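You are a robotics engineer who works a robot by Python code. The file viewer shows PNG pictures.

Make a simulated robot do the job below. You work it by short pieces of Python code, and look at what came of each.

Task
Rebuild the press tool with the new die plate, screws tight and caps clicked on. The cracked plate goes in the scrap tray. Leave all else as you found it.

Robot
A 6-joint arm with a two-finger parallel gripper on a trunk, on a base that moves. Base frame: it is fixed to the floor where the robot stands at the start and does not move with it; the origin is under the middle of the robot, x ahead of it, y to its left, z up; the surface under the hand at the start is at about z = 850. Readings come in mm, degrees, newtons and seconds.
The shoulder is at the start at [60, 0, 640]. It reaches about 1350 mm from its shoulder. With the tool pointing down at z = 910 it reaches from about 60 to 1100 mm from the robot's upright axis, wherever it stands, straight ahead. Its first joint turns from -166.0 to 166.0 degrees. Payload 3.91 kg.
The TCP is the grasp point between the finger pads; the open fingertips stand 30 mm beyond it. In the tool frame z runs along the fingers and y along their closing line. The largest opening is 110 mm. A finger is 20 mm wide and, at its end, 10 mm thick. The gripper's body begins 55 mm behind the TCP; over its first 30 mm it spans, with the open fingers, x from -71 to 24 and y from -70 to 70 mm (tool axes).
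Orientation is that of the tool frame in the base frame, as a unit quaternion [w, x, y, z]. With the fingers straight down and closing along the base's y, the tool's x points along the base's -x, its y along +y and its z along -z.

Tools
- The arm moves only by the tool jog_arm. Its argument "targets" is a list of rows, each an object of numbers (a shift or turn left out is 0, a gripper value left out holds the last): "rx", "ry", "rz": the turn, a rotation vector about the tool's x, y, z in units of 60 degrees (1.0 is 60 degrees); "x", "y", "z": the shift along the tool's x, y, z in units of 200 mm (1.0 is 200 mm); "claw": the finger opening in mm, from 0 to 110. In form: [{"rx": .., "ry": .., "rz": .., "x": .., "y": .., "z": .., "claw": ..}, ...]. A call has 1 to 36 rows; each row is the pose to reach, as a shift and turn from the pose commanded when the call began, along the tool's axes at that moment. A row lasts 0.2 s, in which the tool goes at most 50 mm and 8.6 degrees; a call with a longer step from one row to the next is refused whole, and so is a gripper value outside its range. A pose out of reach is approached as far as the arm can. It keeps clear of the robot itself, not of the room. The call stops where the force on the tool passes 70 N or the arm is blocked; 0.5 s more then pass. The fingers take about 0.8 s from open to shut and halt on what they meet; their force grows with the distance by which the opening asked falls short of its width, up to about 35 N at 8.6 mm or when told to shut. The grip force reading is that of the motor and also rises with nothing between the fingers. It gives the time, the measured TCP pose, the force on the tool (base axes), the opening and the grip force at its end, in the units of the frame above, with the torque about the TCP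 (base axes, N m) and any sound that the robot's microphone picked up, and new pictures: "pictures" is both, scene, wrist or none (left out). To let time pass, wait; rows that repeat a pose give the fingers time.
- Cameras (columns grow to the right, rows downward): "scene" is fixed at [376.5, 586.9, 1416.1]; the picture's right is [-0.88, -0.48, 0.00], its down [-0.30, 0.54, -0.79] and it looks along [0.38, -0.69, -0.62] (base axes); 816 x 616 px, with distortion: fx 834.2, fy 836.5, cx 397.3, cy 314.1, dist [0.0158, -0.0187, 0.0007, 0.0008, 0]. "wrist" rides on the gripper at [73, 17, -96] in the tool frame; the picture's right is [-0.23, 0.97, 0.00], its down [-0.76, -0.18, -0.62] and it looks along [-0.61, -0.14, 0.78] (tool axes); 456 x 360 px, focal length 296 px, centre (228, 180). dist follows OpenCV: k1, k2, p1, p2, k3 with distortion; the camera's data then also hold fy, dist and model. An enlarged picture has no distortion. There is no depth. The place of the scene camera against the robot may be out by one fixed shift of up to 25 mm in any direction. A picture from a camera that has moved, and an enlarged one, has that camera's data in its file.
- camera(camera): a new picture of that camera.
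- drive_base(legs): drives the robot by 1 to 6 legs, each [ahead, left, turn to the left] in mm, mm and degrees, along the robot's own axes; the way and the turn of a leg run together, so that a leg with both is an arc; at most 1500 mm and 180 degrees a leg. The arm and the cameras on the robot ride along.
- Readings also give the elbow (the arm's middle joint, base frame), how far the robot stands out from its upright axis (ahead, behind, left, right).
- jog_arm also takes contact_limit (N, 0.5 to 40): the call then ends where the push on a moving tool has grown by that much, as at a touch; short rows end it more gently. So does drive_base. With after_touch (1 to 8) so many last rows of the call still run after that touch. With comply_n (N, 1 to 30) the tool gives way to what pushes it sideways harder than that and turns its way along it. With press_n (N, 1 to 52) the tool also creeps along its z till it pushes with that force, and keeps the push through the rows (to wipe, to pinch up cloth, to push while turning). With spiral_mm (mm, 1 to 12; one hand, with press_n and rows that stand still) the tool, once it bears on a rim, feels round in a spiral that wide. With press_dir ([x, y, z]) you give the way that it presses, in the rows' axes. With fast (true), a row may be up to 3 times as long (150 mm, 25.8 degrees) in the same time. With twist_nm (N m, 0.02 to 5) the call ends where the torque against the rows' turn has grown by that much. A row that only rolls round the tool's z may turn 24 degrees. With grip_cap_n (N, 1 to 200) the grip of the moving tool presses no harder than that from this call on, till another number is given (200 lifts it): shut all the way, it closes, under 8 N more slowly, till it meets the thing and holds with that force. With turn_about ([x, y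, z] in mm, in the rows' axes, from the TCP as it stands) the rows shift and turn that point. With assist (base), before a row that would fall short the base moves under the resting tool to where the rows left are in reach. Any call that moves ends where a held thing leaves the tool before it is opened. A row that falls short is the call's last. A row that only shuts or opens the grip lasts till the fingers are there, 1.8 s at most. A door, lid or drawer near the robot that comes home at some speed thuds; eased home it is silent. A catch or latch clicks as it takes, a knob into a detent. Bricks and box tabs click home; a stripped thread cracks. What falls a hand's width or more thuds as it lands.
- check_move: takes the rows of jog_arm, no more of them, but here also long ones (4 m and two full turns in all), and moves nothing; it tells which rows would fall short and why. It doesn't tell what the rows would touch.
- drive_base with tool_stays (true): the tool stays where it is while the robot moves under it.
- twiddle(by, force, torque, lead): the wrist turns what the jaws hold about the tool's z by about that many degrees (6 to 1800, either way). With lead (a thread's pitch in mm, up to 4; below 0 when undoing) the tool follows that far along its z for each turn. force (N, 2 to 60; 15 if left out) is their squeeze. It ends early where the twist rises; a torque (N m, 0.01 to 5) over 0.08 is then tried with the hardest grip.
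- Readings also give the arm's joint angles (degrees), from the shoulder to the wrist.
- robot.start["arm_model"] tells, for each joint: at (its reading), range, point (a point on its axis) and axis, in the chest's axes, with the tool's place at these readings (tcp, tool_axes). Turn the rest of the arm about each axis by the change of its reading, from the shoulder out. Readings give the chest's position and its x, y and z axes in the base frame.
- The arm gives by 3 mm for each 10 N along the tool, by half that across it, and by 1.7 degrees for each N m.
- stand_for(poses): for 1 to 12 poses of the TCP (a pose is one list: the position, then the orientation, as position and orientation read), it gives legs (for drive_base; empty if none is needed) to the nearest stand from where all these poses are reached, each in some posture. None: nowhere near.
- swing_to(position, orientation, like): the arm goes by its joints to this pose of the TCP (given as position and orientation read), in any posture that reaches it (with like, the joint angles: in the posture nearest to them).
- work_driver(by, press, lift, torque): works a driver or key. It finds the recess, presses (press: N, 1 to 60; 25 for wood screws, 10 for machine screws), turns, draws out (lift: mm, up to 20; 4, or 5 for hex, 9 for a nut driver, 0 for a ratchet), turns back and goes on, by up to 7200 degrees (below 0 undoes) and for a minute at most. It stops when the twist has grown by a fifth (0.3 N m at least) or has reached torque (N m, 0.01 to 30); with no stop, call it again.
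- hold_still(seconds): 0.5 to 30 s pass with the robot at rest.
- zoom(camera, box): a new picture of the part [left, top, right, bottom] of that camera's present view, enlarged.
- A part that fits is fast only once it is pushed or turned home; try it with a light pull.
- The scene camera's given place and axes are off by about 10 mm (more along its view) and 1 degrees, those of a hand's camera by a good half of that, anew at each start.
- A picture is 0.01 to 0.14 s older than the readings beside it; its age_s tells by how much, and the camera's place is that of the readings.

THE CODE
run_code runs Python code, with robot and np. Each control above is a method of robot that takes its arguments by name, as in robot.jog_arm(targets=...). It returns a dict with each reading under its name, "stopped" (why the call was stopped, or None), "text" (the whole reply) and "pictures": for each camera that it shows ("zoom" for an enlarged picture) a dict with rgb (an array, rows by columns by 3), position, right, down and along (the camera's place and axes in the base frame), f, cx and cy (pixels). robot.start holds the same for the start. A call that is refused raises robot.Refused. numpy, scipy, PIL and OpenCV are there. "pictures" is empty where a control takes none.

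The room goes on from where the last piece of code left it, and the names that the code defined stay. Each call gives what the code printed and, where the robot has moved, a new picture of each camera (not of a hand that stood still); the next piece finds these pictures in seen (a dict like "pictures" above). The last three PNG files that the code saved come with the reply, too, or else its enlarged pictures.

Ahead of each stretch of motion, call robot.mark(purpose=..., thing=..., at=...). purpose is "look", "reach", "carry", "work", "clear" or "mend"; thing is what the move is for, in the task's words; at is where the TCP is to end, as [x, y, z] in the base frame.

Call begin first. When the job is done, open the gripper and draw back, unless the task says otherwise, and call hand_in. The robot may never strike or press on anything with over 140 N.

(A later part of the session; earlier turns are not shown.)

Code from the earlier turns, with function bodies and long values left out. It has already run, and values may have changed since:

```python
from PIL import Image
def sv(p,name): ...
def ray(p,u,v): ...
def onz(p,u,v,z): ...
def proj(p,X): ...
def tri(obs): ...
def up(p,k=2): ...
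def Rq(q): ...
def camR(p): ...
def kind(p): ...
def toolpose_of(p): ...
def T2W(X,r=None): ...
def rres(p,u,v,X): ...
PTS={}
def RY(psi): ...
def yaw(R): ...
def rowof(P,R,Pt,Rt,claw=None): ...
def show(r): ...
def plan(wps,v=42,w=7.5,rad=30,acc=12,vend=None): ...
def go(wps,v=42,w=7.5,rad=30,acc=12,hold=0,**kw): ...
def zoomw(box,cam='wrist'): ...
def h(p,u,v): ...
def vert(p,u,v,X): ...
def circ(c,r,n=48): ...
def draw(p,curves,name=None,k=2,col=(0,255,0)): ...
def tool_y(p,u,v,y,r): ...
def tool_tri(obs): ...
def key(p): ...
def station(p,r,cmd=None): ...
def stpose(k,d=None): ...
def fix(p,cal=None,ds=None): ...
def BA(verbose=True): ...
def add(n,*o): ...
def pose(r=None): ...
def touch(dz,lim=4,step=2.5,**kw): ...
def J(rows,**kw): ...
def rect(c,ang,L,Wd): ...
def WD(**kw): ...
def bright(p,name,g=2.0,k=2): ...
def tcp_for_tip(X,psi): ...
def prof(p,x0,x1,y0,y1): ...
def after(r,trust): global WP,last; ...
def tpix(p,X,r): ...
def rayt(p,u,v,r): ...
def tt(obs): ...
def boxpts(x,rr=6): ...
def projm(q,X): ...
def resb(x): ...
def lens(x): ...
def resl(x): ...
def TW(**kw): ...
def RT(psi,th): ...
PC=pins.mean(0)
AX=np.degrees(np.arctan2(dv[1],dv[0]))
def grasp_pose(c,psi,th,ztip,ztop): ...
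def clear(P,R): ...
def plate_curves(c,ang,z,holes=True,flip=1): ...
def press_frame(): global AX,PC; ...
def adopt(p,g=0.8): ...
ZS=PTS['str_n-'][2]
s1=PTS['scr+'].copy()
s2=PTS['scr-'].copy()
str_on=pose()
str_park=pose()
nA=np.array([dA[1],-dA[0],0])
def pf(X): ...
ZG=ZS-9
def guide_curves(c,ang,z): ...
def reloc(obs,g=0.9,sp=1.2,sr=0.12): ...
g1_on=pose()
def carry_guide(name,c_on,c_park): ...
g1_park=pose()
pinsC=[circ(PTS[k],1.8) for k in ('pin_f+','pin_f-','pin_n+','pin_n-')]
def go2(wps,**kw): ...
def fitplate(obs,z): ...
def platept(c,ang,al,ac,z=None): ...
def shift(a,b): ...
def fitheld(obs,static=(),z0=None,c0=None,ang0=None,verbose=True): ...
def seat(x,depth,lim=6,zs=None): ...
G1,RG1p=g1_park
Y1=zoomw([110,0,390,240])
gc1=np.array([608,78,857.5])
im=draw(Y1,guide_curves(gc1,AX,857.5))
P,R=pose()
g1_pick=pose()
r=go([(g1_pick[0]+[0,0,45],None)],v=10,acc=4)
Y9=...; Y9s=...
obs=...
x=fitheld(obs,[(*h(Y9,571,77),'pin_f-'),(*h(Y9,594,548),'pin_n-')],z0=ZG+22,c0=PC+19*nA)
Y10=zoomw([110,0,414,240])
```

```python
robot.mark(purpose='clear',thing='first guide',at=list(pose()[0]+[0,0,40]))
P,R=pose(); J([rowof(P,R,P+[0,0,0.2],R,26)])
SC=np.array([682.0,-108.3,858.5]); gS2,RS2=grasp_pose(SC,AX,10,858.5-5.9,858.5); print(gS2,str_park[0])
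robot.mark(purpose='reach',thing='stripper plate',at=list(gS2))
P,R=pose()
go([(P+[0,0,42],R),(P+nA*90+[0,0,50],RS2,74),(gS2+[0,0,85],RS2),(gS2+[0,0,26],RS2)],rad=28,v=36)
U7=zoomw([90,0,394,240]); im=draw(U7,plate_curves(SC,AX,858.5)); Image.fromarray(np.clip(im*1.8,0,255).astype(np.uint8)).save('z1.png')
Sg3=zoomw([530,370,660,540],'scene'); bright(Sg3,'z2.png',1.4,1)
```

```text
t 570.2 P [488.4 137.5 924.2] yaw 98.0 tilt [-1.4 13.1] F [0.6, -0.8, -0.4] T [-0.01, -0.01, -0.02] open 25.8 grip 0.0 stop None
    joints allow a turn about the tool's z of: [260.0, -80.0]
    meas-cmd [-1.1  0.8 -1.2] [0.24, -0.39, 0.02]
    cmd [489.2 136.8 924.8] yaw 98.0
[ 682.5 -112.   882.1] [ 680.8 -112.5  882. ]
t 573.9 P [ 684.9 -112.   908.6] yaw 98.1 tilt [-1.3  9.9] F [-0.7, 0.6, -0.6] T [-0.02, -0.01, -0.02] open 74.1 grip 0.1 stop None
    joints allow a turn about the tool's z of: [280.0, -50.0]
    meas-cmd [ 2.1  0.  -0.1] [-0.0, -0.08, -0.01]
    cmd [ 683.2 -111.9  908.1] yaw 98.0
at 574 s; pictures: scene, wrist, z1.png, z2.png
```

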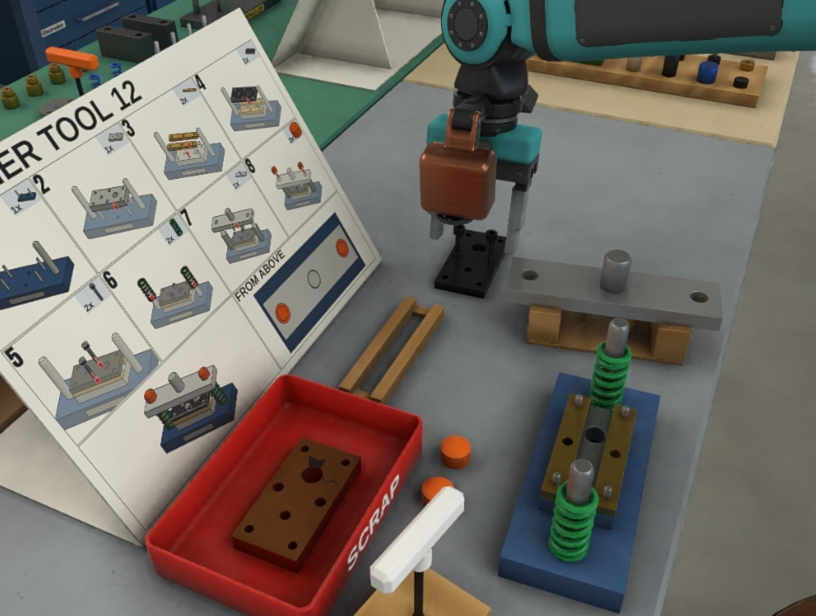

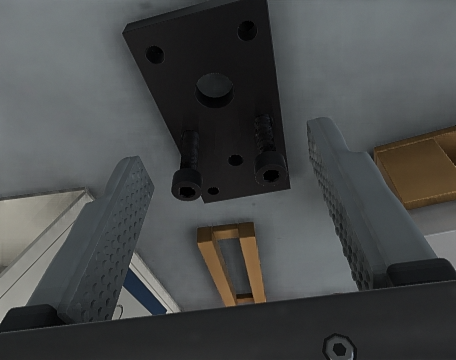

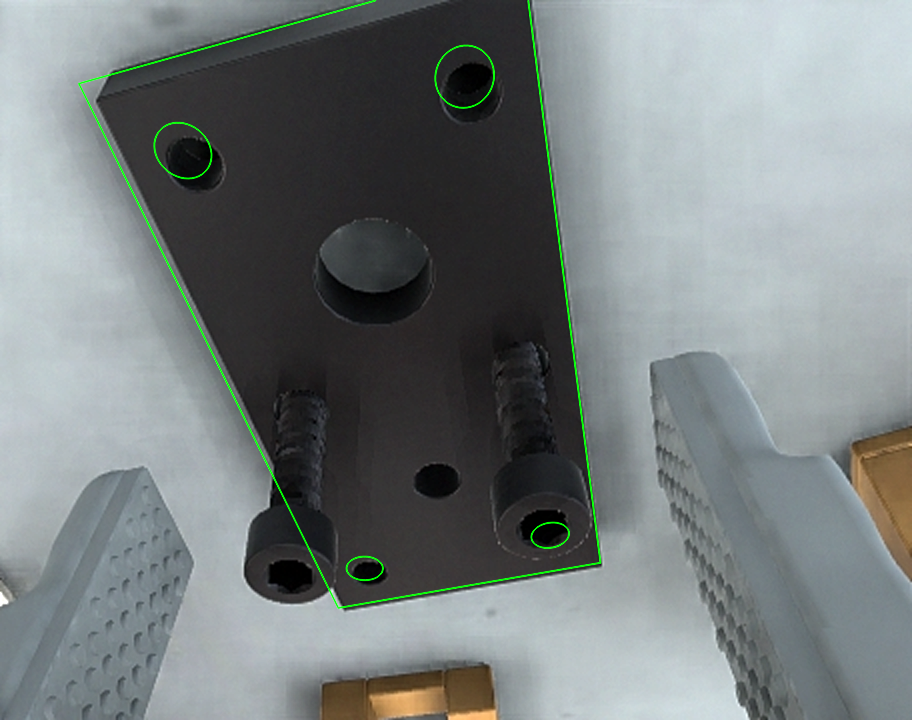

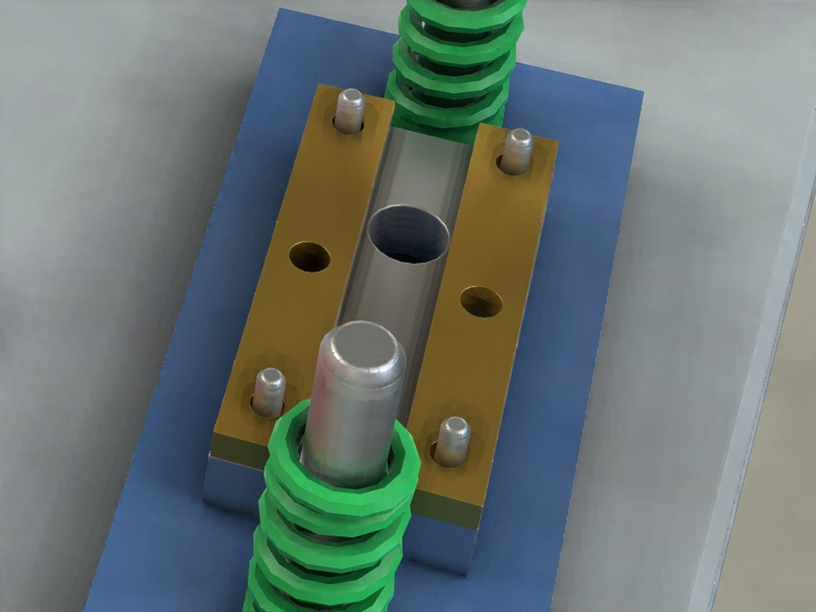

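```python
reloc([(*h(U7,195,162),platept(SC,AX,-44,19)),(*h(U7,471,92),platept(SC,AX,-44,-19)),(*h(U7,374,271),platept(SC,AX,-22,0)),(*h(U7,437,480),platept(SC,AX,22,0)),(*h(U7,369,572),platept(SC,AX,44,19))],sp=1.5)
P,R=pose()
r=J([rowof(P,R,gS2+[0,0,z],RS2,68) for z in (22,17,12,8,4.5,2,0.5,-0.3)],contact_limit=3)
J([dict(claw=0)])
str_pick=pose()
robot.mark(purpose='carry',thing='stripper plate',at=list(str_on[0]))
r=go([(str_pick[0]+[0,0,48],None)],v=7,acc=3)
U8=zoomw([90,0,370,260]); bright(U8,'z1.png',1.8)
bright(zoomw([420,170,540,300],'scene'),'z2.png',2,1)
```

```text
reloc [0.87, -1.84, 0.51, -0.03, -0.01, 0.04] res mm [-0.16, 0.01, 0.09, -0.2, -0.04, 0.24, -0.03, -0.05, 0.11, -0.05]
t 576.0 P [ 681.9 -110.6  882.4] yaw 98.1 tilt [-1.3  9.9] F [-0.6, 0.4, 0.8] T [-0.01, -0.02, 0.01] open 68.0 grip 0.1 stop None
    joints allow a turn about the tool's z of: [280.0, -50.0]
    meas-cmd [-0.7  1.2 -0.2] [0.06, 0.02, 0.0]
    cmd [ 682.3 -111.6  881.8] yaw 98.1
t 577.0 P [ 681.7 -110.8  881.3] yaw 98.1 tilt [-1.4 10. ] F [-0.3, -1.7, 6.2] T [-0.36, 0.37, -0.01] open 55.7 grip 34.8 stop None
    mean force: [-0.02, -0.26, 0.6] | joints allow a turn about the tool's z of: [280.0, -50.0]
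    meas-cmd [-1.1  0.6 -0.3] [0.05, 0.07, -0.02]
    cmd [ 682.3 -111.6  881.8] yaw 98.1
t 579.2 P [ 681.8 -111.6  929.6] yaw 98.1 tilt [-1.4 10. ] F [-0.1, -0.3, -4.9] T [-0.04, 0.01, 0.01] open 55.7 grip 35.3 stop None
    joints allow a turn about the tool's z of: [280.0, -60.0]
    meas-cmd [-0.8  0.5 -0. ] [0.07, 0.06, 0.04]
    cmd [ 682.1 -111.4  929.8] yaw 98.1
at 579 s; pictures: scene, wrist, z1.png, z2.png
```

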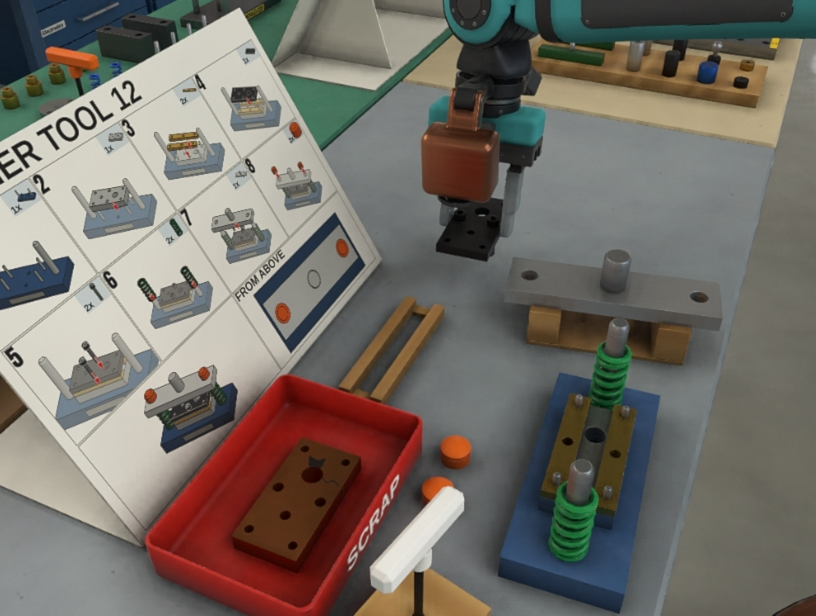

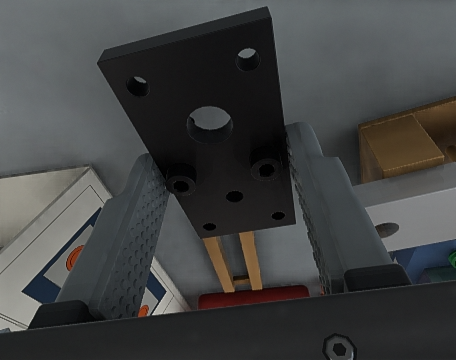

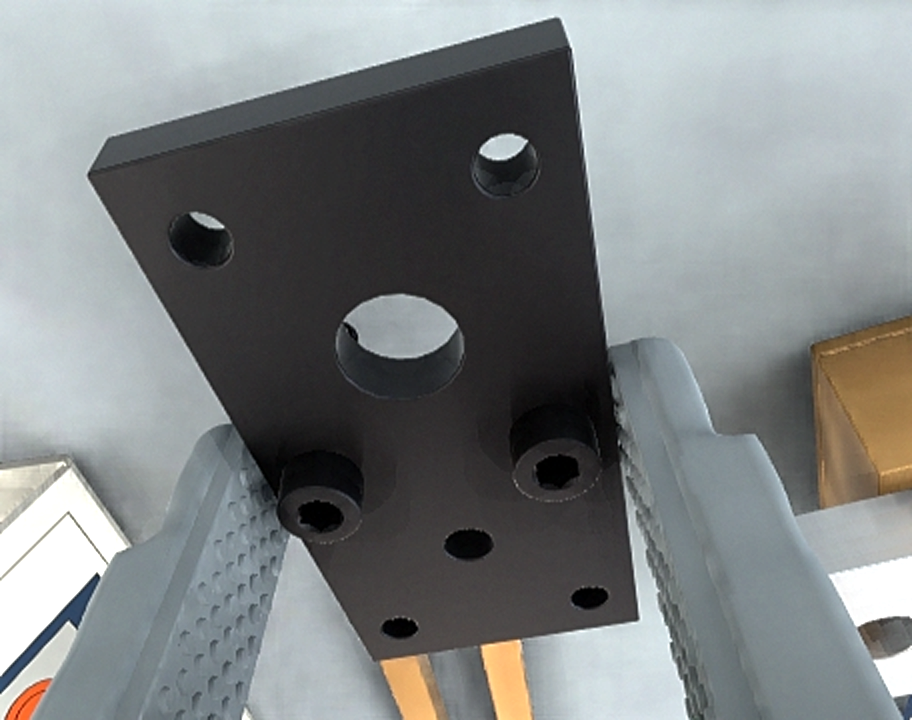

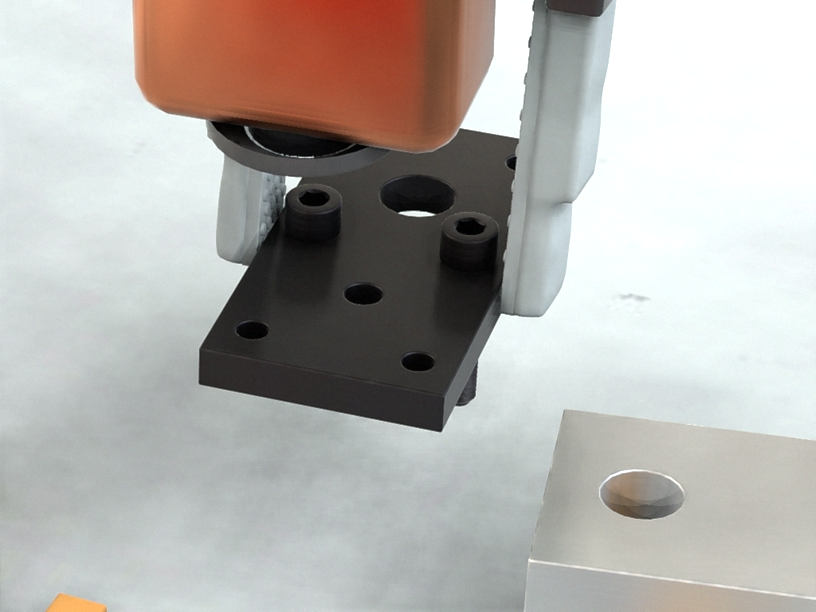

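```python
A0,RA=str_on
P,R=pose()
r=go([(P+[-4,30,45],RA),(A0+nA*100+[0,0,47],RA),(A0+[0,0,47],RA),(A0+[0,0,36.5],RA)],v=28,acc=7,rad=35)
U9=zoomw([90,0,394,240]); bright(U9,'z1.png',1.8)
U9s=zoomw([520,350,680,510],'scene'); bright(U9s,'z2.png',2,1)
```

```text
t 583.5 P [470.8 137.1 966.9] yaw 98.2 tilt [-1.6  9.8] F [-0.2, -0.2, -4.6] T [-0.05, -0.05, 0.0] open 55.7 grip 34.9 stop None
    joints allow a turn about the tool's z of: [250.0, -80.0]
    meas-cmd [-0.3  2.  -1. ] [-0.04, 0.22, 0.0]
    cmd [470.7 135.4 967.2] yaw 98.1
at 583 s; pictures: scene, wrist, z1.png, z2.png
```

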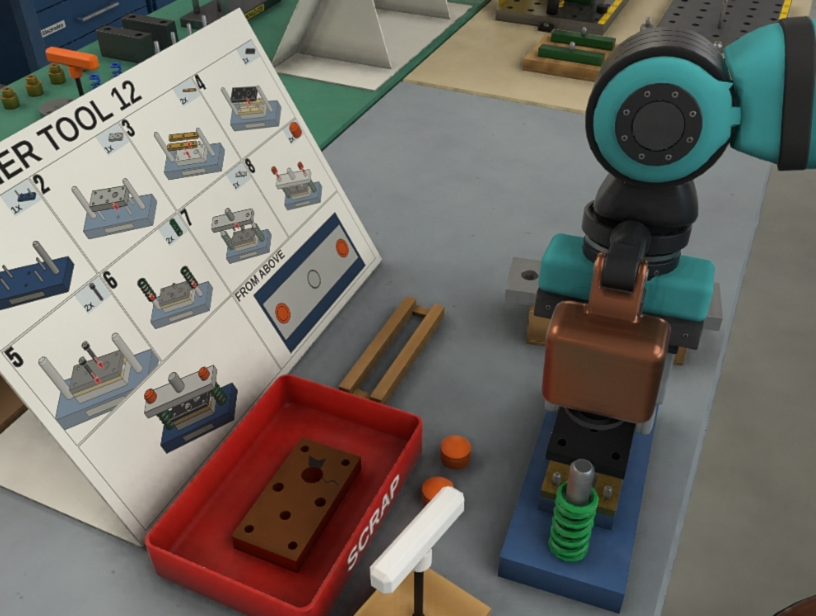

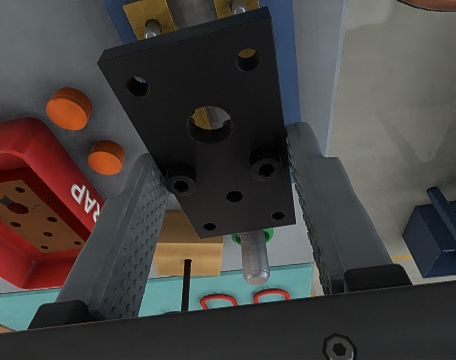

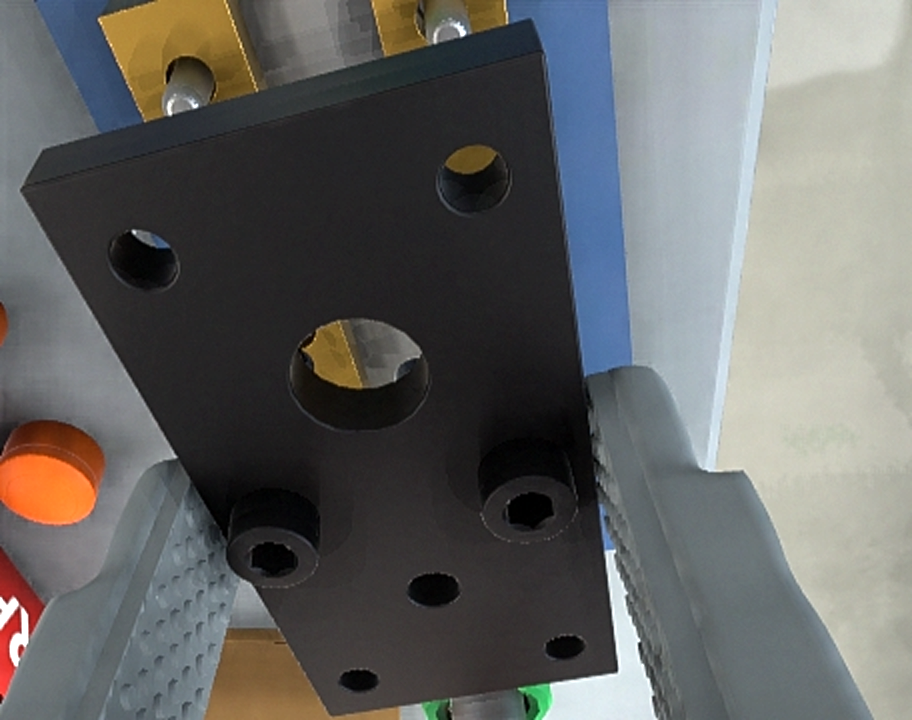

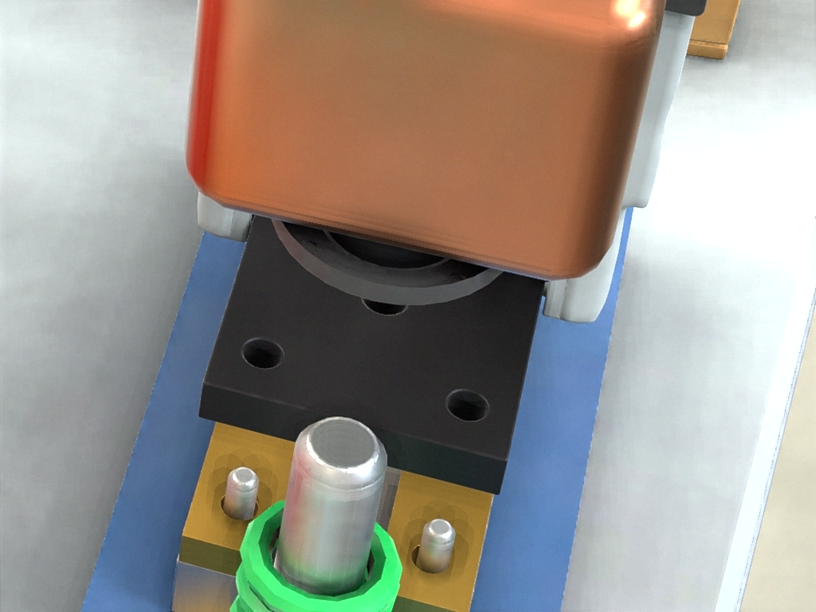

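```python
obs=[(*h(U9,144,260),(-44,19)),(*h(U9,473,179),(-44,-19)),(*h(U9,359,374),(-22,0)),(*h(U9,433,589),(22,0)),(*h(U9,358,680),(44,19)),(*h(U9,564,647),(44,-19)),(U9s,262,353,(44,19)),(U9s,467,405,(44,-19))]
x=fitheld(obs,[(*h(U9,183,107),'pin_f+'),(*h(U9,449,35),'pin_f-')],z0=ZS+36.5)
dn=seat(x,22,lim=6,zs=[1.5,3.5,5.5,7.5,10,13,16,19,22,23.5])
U10=zoomw([90,0,394,240]); bright(U10,'z1.png',1.8)
U10s=zoomw([520,380,680,540],'scene'); bright(U10s,'z2.png',2,1)
```

```text
part off [-0.42, 2.34, -0.04] tilt [0.49, -0.08] yaw 0.05 sd [0.16, 0.26, 0.3, 0.37, 0.44, 0.16] station [-0.44, 0.68, 0.2, -0.0, -0.01, 0.02] maxres 0.33
t 585.9 P [471.3 134.5 945. ] yaw 98.2 tilt [-1.6  9.8] F [-0.6, -0.3, -5.1] T [-0.06, 0.01, -0.01] open 55.7 grip 35.0 stop None
    joints allow a turn about the tool's z of: [260.0, -80.0]
    meas-cmd [-0.7  1.3  1.1] [0.0, 0.14, -0.0]
    cmd [470.9 133.4 944.1] yaw 98.1
went down 23.174011209334253
at 586 s; pictures: scene, wrist, z1.png, z2.png
```

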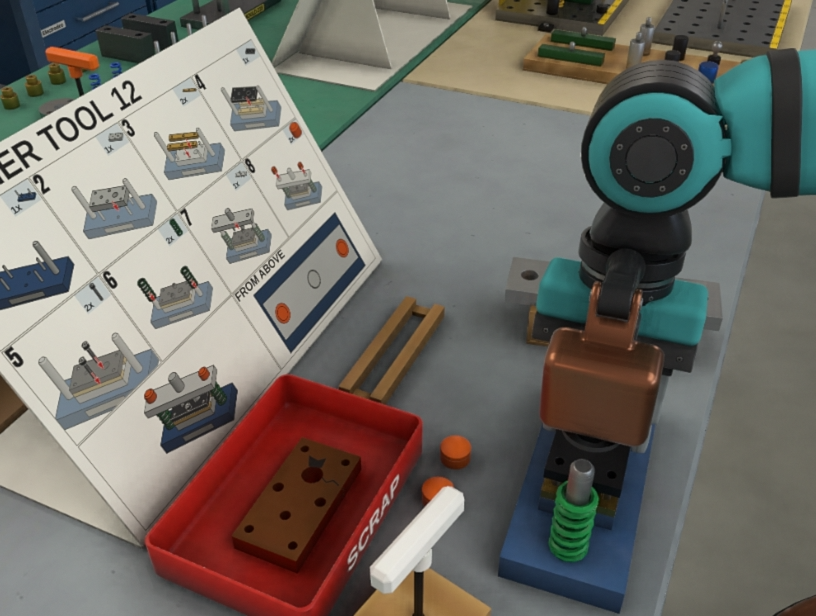

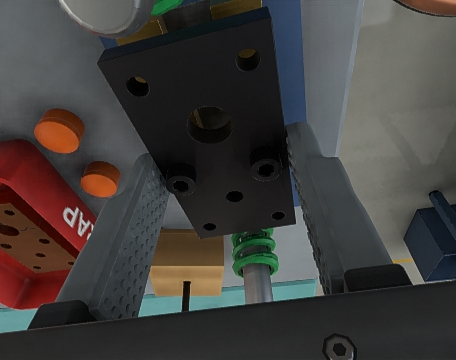

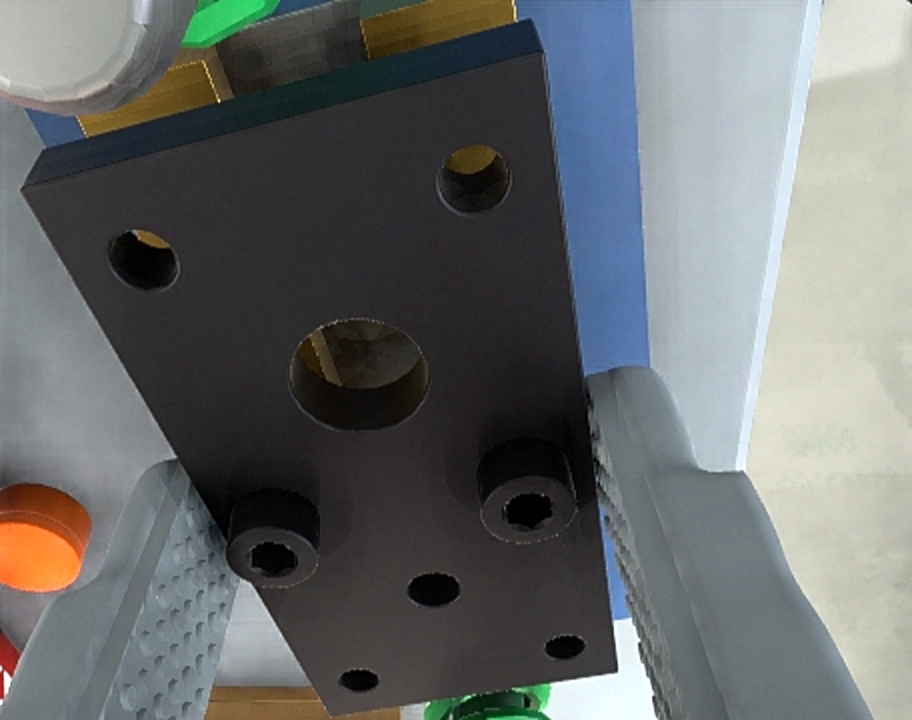

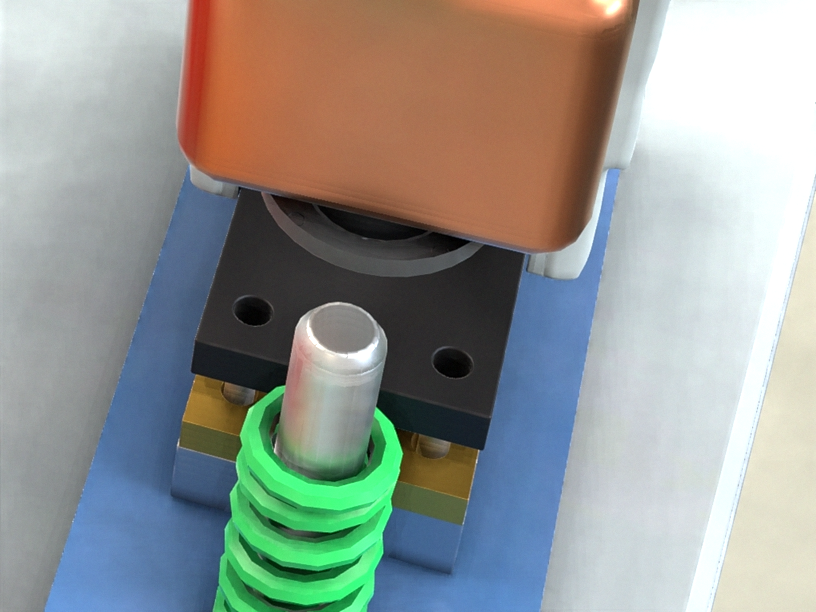

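```python
obs=[(*h(U10,144,260),(-44,19)),(*h(U10,473,179),(-44,-19)),(*h(U10,359,374),(-22,0)),(*h(U10,433,589),(22,0)),(*h(U10,358,680),(44,19)),(*h(U10,564,647),(44,-19)),(U10s,252,310,(44,19)),(U10s,452,362,(44,-19))]
x=fitheld(obs,z0=ZS+13.3)
x[1]*=0.7
dn=seat(x,13,lim=8,zs=[1.5,3,4.5,6,8,10,12,14,16,18])
U11=zoomw([90,0,394,240]); bright(U11,'z1.png',1.8)
bright(zoomw([520,380,680,540],'scene'),'z2.png',2,1)
```

```text
part off [-0.1, -0.68, 0.12] tilt [0.41, -0.03] yaw -0.0 sd [0.24, 0.56, 0.63, 0.37, 0.45, 0.18] station [-0.3, -0.23, 0.15, -0.0, 0.0, 0.01] maxres 0.33
t 588.6 P [472.  133.6 931.1] yaw 98.1 tilt [-1.2  9.9] F [0.4, 1.2, -1.7] T [-0.07, -0.08, 0.05] open 55.7 grip 34.8 stop stopped in row 10: the force on the tool changed by as much as was asked; the commanded pose now lies on the row's line, as far along as the tool got
    joints allow a turn about the tool's z of: [260.0, -80.0]
    cmd [471.  133.9 930.8] yaw 98.1
went down 13.244457820299885
at 589 s; pictures: scene, wrist, z1.png, z2.png
```

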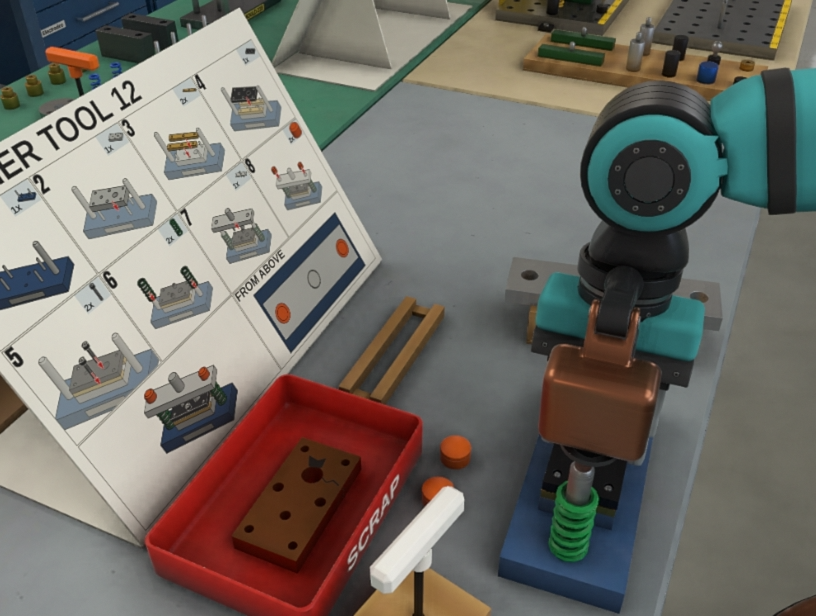

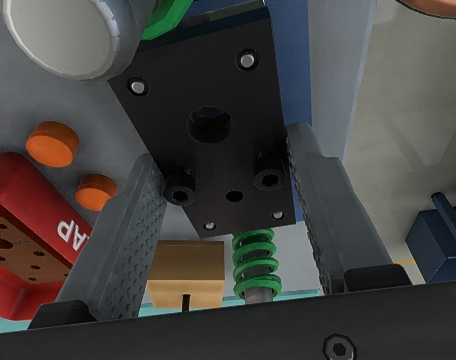

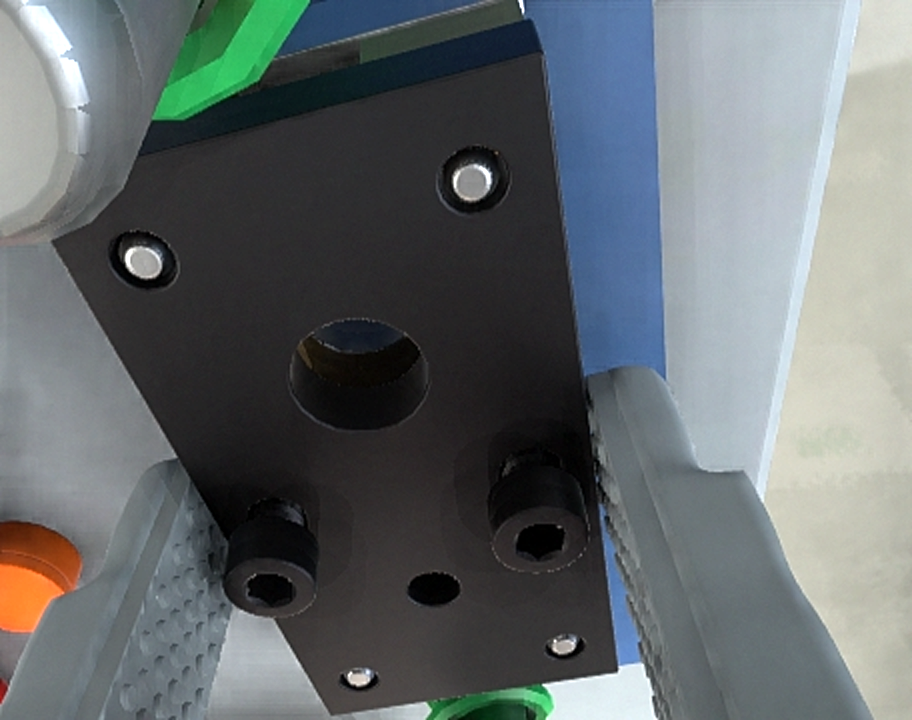

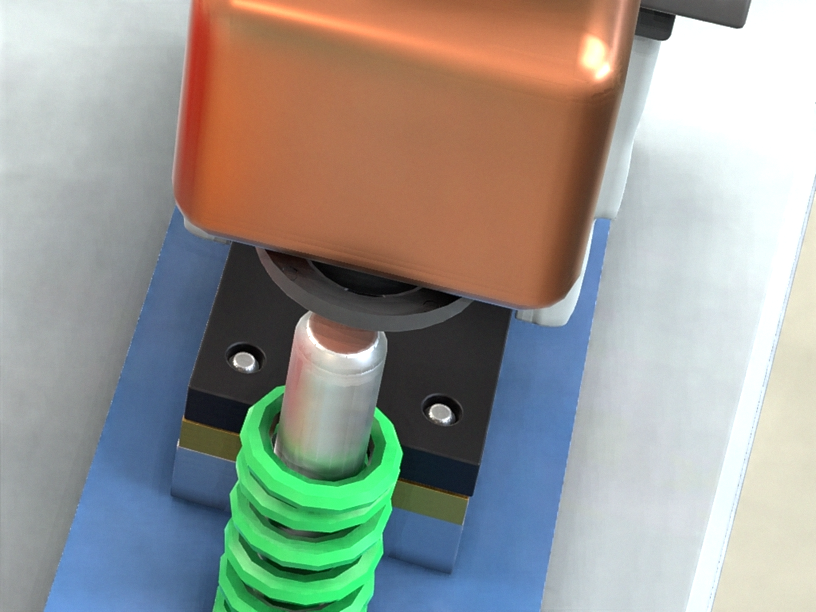

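```python
robot.mark(purpose='clear',thing='stripper plate',at=list(pose()[0]+[0,0,30]))
J([dict(claw=66)])
robot.mark(purpose='reach',thing='first screw',at=[s1[0],s1[1],944])
P,R=pose()
go([(P+[0,0,30],R),((s1[0]-4,s1[1],963),AX,24),((s1[0],s1[1],957),AX,24)],v=14,acc=6,rad=10,hold=1)
R1=zoomw([180,95,330,213]); im=draw(R1,[circ([s1[0],s1[1],919.8],6.5),circ([*s2[:2],919.8],6.5)]+pinsC); Image.fromarray(np.clip(im*1.8,0,255).astype(np.uint8)).save('z1.png')
```

```text
t 589.1 P [472.1 133.3 931.2] yaw 98.1 tilt [-1.2  9.9] F [-0.6, 0.5, -0.4] T [0.05, 0.01, 0.0] open 65.7 grip 0.0 stop None
    mean force: [0.42, 0.08, -0.46] | joints allow a turn about the tool's z of: [260.0, -80.0]
    meas-cmd [-0.  -0.7  0.1] [0.1, -0.27, -0.04]
    cmd [471.  133.7 930.9] yaw 98.1
t 591.0 P [489.1 142.  957.4] yaw 98.2 tilt [0.1 0.1] F [-0.4, 0.5, 0.5] T [-0.01, 0.03, 0.01] open 23.3 grip 0.1 stop None
    joints allow a turn about the tool's z of: [250.0, -90.0]
    meas-cmd [-0.9  0.6  0.2] [0.07, -0.08, 0.17]
    cmd [488.7 141.3 957.1] yaw 98.1
at 591 s; pictures: scene, wrist, z1.png
```

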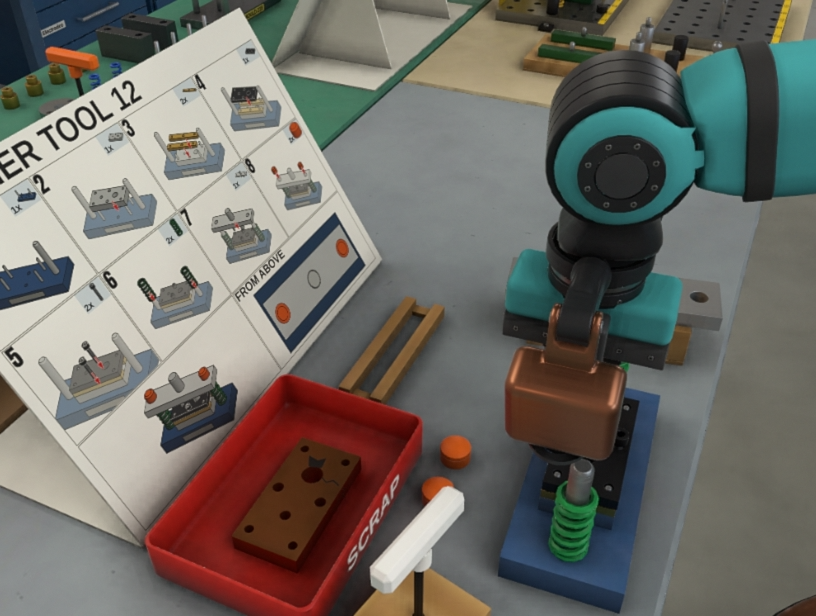

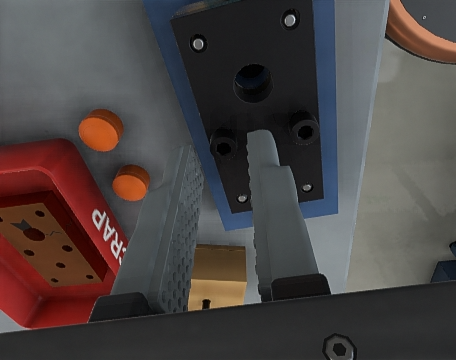

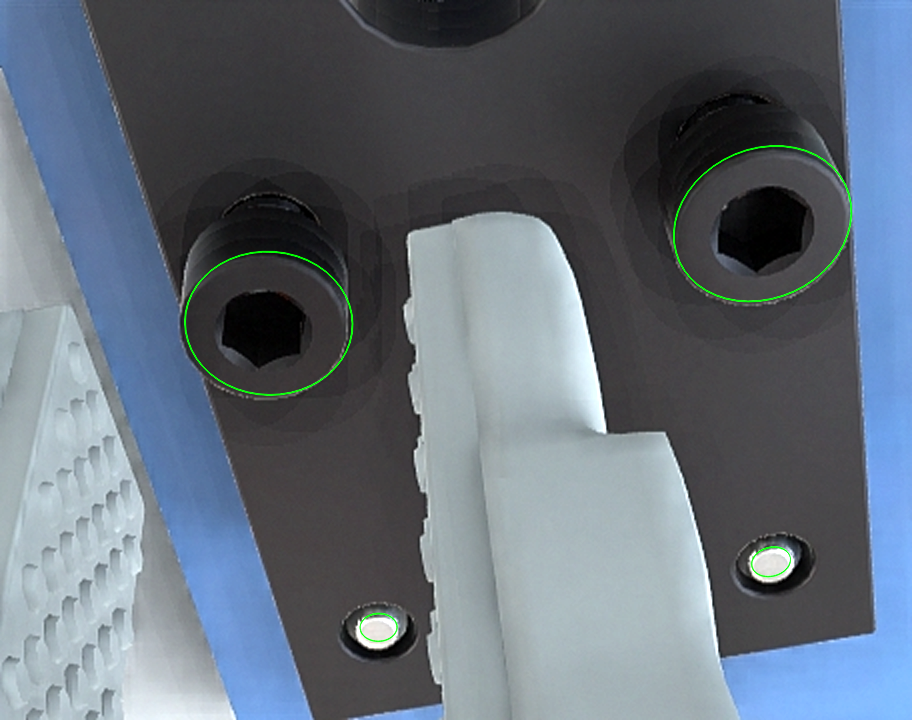

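```python
print(pose()[0], yaw(pose()[1]))
print(PTS)
p=robot.camera(camera='wrist')
print(p['text'])
```

```text
[488.7 141.3 957.1] 98.104693736348
{'new_c--': array([670.8,  20.6, 879.6]), 'new_c+-': array([708.7,  22.9, 879.5]), 'new_small': array([688.5,  43.6, 879.5]), 'new_scr+': array([705.9,  66.7, 879.5]), 'new_c++': array([703.4, 110.5, 879.4]), 'new_corner+-': array([718. ,  12.8, 879.4]), 'new_corner++': array([711.4, 121.7, 879.4]), 'sh_c1': array([792.8, -13.9, 894.7]), 'sh_c2': array([786.3, 106.4, 893.6]), 'sh_c3': array([789.8,  46.2, 894.2]), 'sh_b1': array([777.8, -34.1, 864.8]), 'sh_b2': array([767.6, 124.7, 865. ]), 'tp_n-': array([428.7, 232.8, 949.4]), 'tp_n-b': array([428.6, 233. , 934.2]), 'tp_n+': array([483.4, 240.7, 949.4]), 'tp_f+': array([511.8,  43.6, 949.4]), 'b_n+': array([499.3, 248. , 874.4]), 'b_f-': array([441. ,  28.7, 874.2]), 'die_n-b': array([435.2, 188.4, 874.4]), 'shank': array([470.3, 137.5, 983.3]), 'kb1': array([485.6, 298.4, 888.6]), 'khole': array([525.8, 327.6, 888.6]), 'capN': array([459.3, 217. , 969. ]), 'b_n-': array([411.3, 235.4, 874.3]), 'kb2': array([496.6, 367. , 888.5]), 'kb1b': array([485.9, 298.5, 849.9]), 'kb3b': array([554.2, 287.4, 849.9]), 'str_f-': array([450.6,  80.3, 907.3]), 'tp_f-': array([457. ,  35.9, 949.4]), 'capF': array([481.8,  59.3, 968.8]), 'rest_-i+': array([463.5, -40.5, 890.8]), 'rest_-i-': array([ 481.5, -107.1,  890.9]), 'rest_+i-': array([569.3, -84.1, 890.9]), 'new_scr-': array([668.4,  64.4, 879.4]), 'new_big': array([685.9,  87.4, 879.5]), 'new_c-+': array([665.5, 108.2, 879.4]), 'new_corner--': array([662.7,   9.4, 879.5]), 'die_f-b': array([450.6,  80.3, 874.4]), 'rest_-o+': array([436. , -48.1, 890.9]), 'rest_+i+': array([551.1, -16.9, 890.9]), 'rest_+o+': array([578.8,  -9.3, 890.8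]), 'str_n-': array([435.2, 188.6, 907.3]), 'pin_f-': array([457.7,  92.1, 907.1]), 'pin_n-': array([445.5, 179.1, 907.1]), 'scr-': array([451.5, 135.8, 915.9]), 'postN': array([458.9, 217.6, 962.5]), 'kb3': array([554.4, 287.7, 888.7]), 'str_f+': array([505.4,  88. , 907.3]), 'str_n+': array([490.1, 196.3, 907.2]), 'pin_f+': array([495.4,  97.3, 907.1]), 'pin_n+': array([483. , 184.3, 907.1]), 'scr+': array([489. , 141.2, 915.9]), 'die_n+b': array([490. , 196.2, 874.4]), 'tip': array([488.8, 139.3, 939.9])}
taken
at 591 s; pictures: none, as the robot has not moved
```

```python
P,R=pose()
r=go([((488.7,141.3,944.5),None,22,20)],hold=1,contact_limit=6,pictures='wrist')
bright(r['pictures']['wrist'],'a.png',1.5,2)
```

```text
t 591.9 P [488.2 141.5 945. ] yaw 98.2 tilt [-0.   0.2] F [-0.1, -0.5, -0.1] T [0.0, -0.01, -0.01] open 21.8 grip 0.1 stop None
    joints allow a turn about the tool's z of: [250.0, -90.0]
    meas-cmd [-0.4  0.1  0. ] [0.07, 0.01, 0.04]
    cmd [488.6 141.3 944.5] yaw 98.1
at 592 s; pictures: scene, wrist, a.png
```

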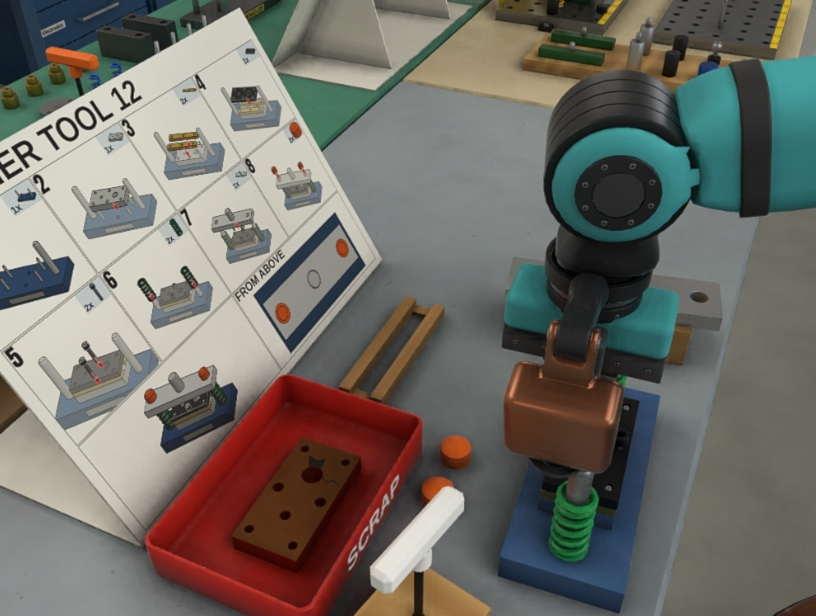

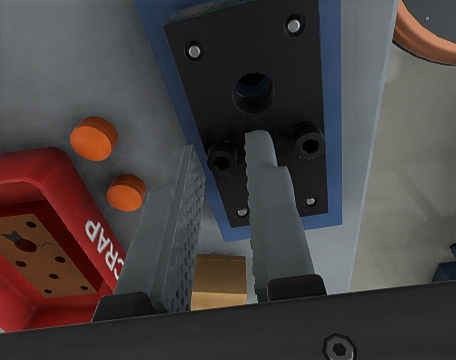

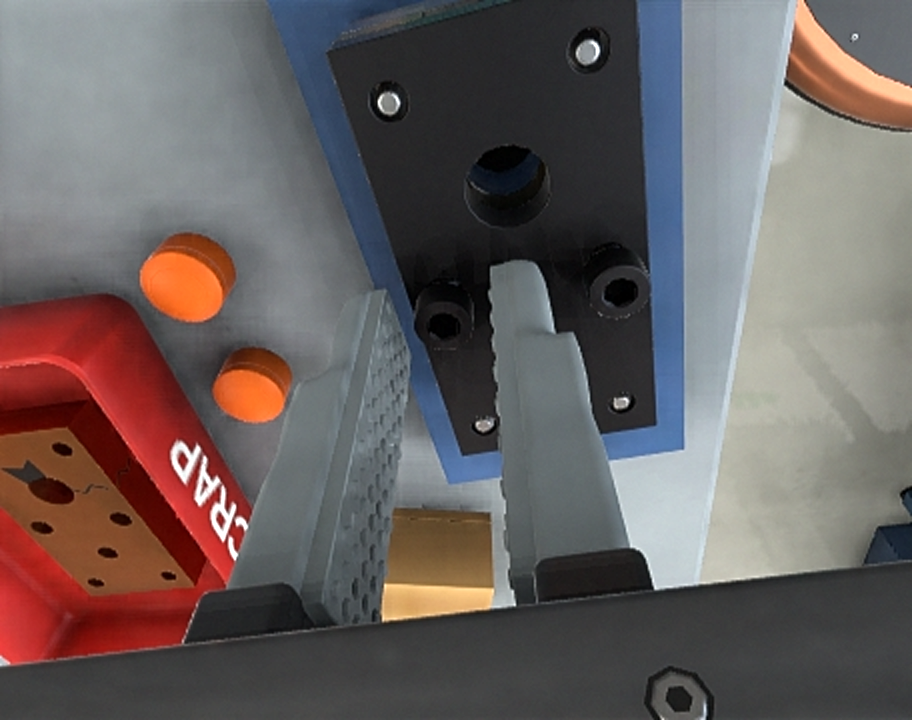

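```python
robot.mark(purpose='work',thing='first screw',at=[488.7,141.3,940.5])
r=TW(by=1260,force=15,lead=1.25)
print(r['text'])
z=zoomw([190,120,340,200]); bright(z,'a.png',3,1)
```

```text
t 658.2 P [487.7 140.3 939.1] yaw -84.2 tilt [ 0.4 -0.5] F [-0.1, -0.6, 0.8] T [-0.02, -0.01, 0.0] open 21.1 grip 0.0 stop None
    mean force: [-0.19, 0.43, 0.14] | fingers rolled: 1260.0 | strokes: 8
   cmd [487.7 140.8 938.8] -84.15082203481606
time_s: 658.2
position: [487.7, 140.3, 939.1]
orientation: [0.006, 0.67, 0.742, -0.001]
ft_force: [-0.1, -0.6, 0.8]
mean force: [-0.19, 0.43, 0.14]
wrist_torque: [-0.02, -0.01, 0.0]
opening: 21.1
grasp_force: 0.0
joint angles: [-18.4, -13.6, 0.0, 117.0, -0.6, 76.3, 102.7]
elbow: [-28.1, -30.1, 1227.8]
robot x, y, heading: [-0.3, -3.5, -0.2]
stands out: [547.0, 305.0, 305.0, 305.0]
chest position: [61.9, -0.7, 641.3]
chest axes: [[1.0, 0.0, -0.0018], [0.0, 1.0, -0.0003], [0.0018, 0.0003, 1.0]]
fingers rolled: 1260.0
strokes: 8
at 658 s; pictures: scene, wrist, a.png
```

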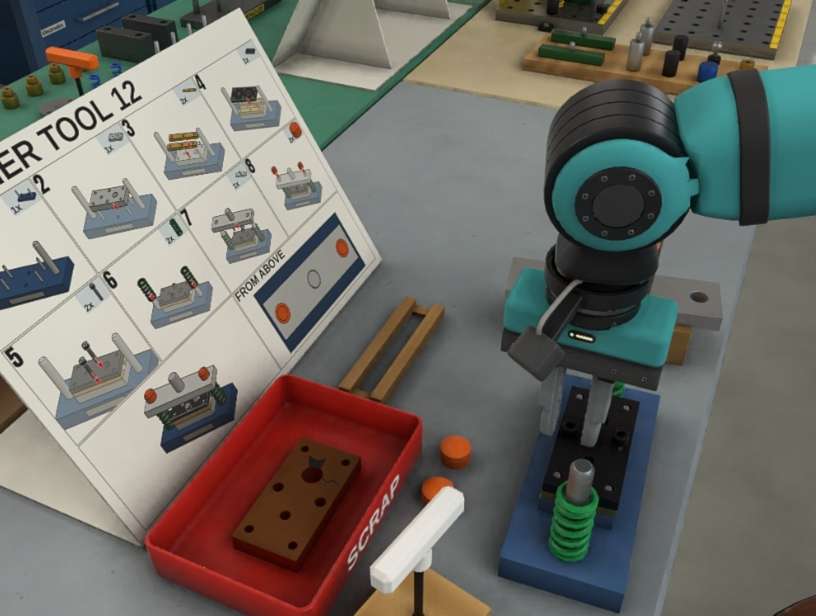

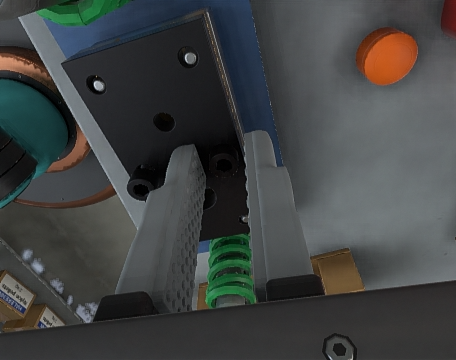

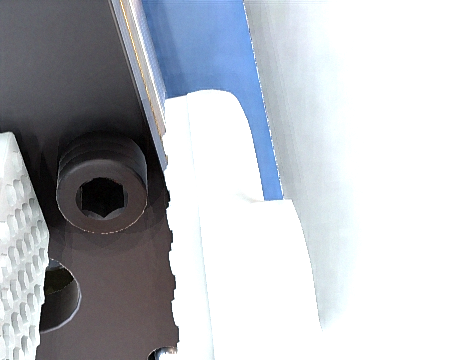

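```python
z=zoomw([195,130,255,190]); 
im=draw(z,[circ(np.array([489.0,141.2,zz]),6.5) for zz in (915.9,907.3)],None,2)
Image.fromarray(np.clip(im.astype(float)*2.5,0,255).astype(np.uint8)).save('a.png')
zs=zoomw([545,400,645,470],'scene')
im=draw(zs,[circ(np.array([489.0,141.2,zz]),6.5) for zz in (915.9,907.3)]+[circ(np.array([451.6,135.8,zz]),6.5) for zz in (915.9,907.3)],None,1)
Image.fromarray(np.clip(im.astype(float)*2.5,0,255).astype(np.uint8)).save('b.png')
bright(zs,'c.png',3,1)
```

```text
at 658 s; pictures: a.png, b.png, c.png
```

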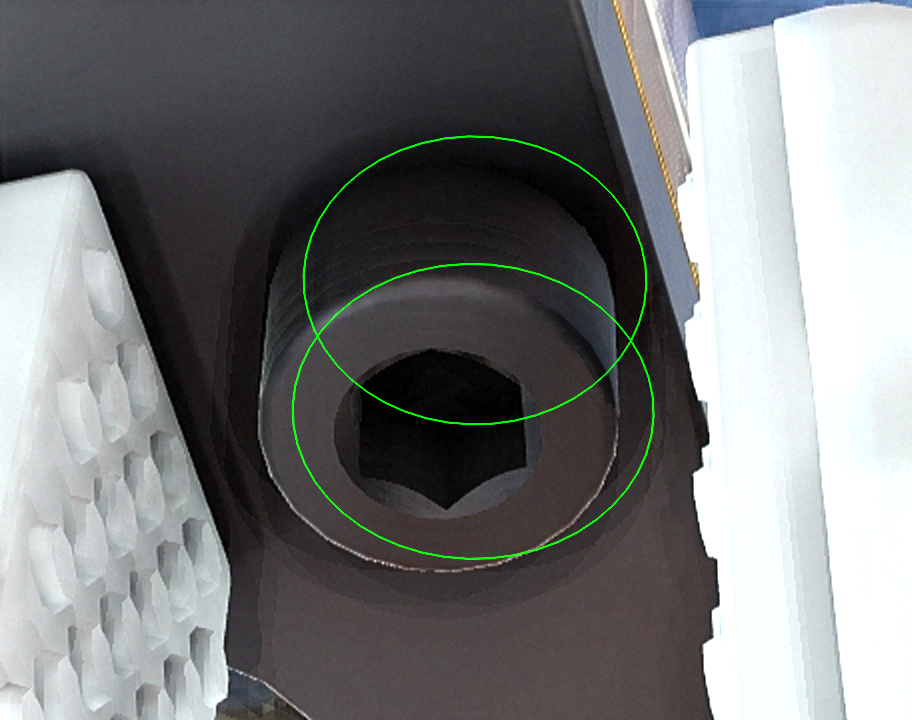

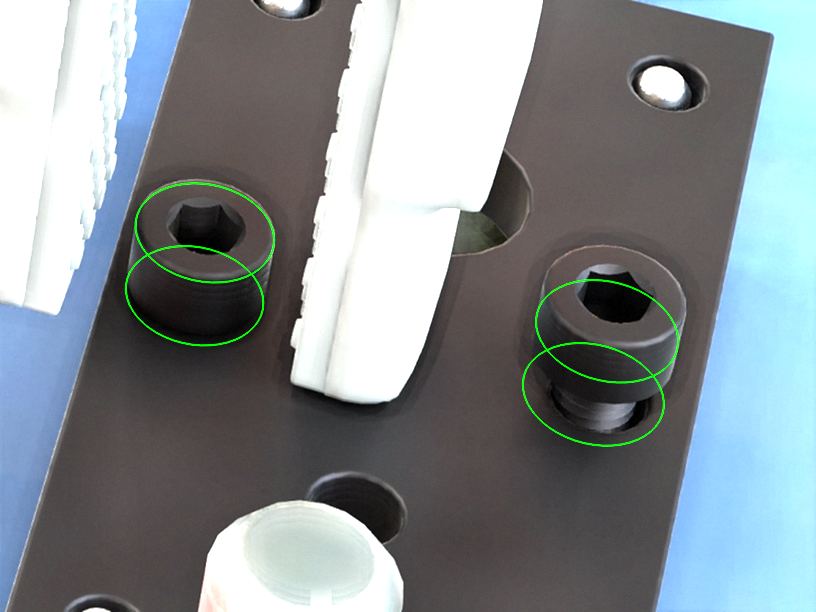

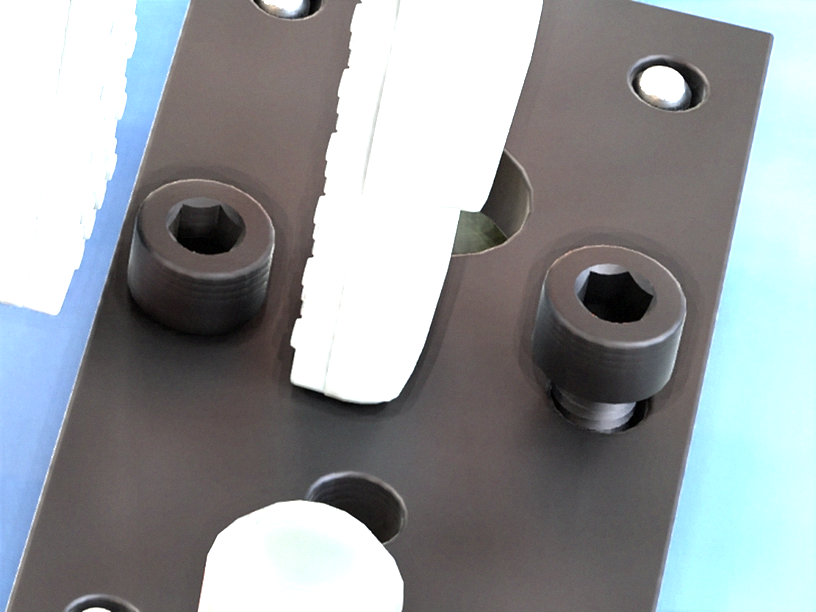

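```python
robot.mark(purpose='reach',thing='second screw',at=[451.6,135.8,945.5])
P,R=pose()
r=go([((P[0],P[1],958),-84,22,20),((451.4,135.8,958),-82,22,25)],rad=5,hold=1,pictures='wrist')
z=zoomw([195,110,265,180]); 
im=draw(z,[circ(np.array([451.6,135.8,zz]),6.5) for zz in (919.9,)],None,2)
Image.fromarray(np.clip(im.astype(float)*2.5,0,255).astype(np.uint8)).save('a.png')
```

```text
t 659.7 P [453.  135.2 958.4] yaw -81.9 tilt [0.2 0.2] F [0.0, 0.1, -0.2] T [-0.01, -0.01, 0.01] open 22.0 grip 0.0 stop None
    joints allow a turn about the tool's z of: [70.0, -270.0]
    meas-cmd [ 1.1  0.5 -0.2] [0.21, -0.1, 0.18]
    cmd [451.7 135.9 958. ] yaw -81.9
at 660 s; pictures: scene, wrist, a.png
```

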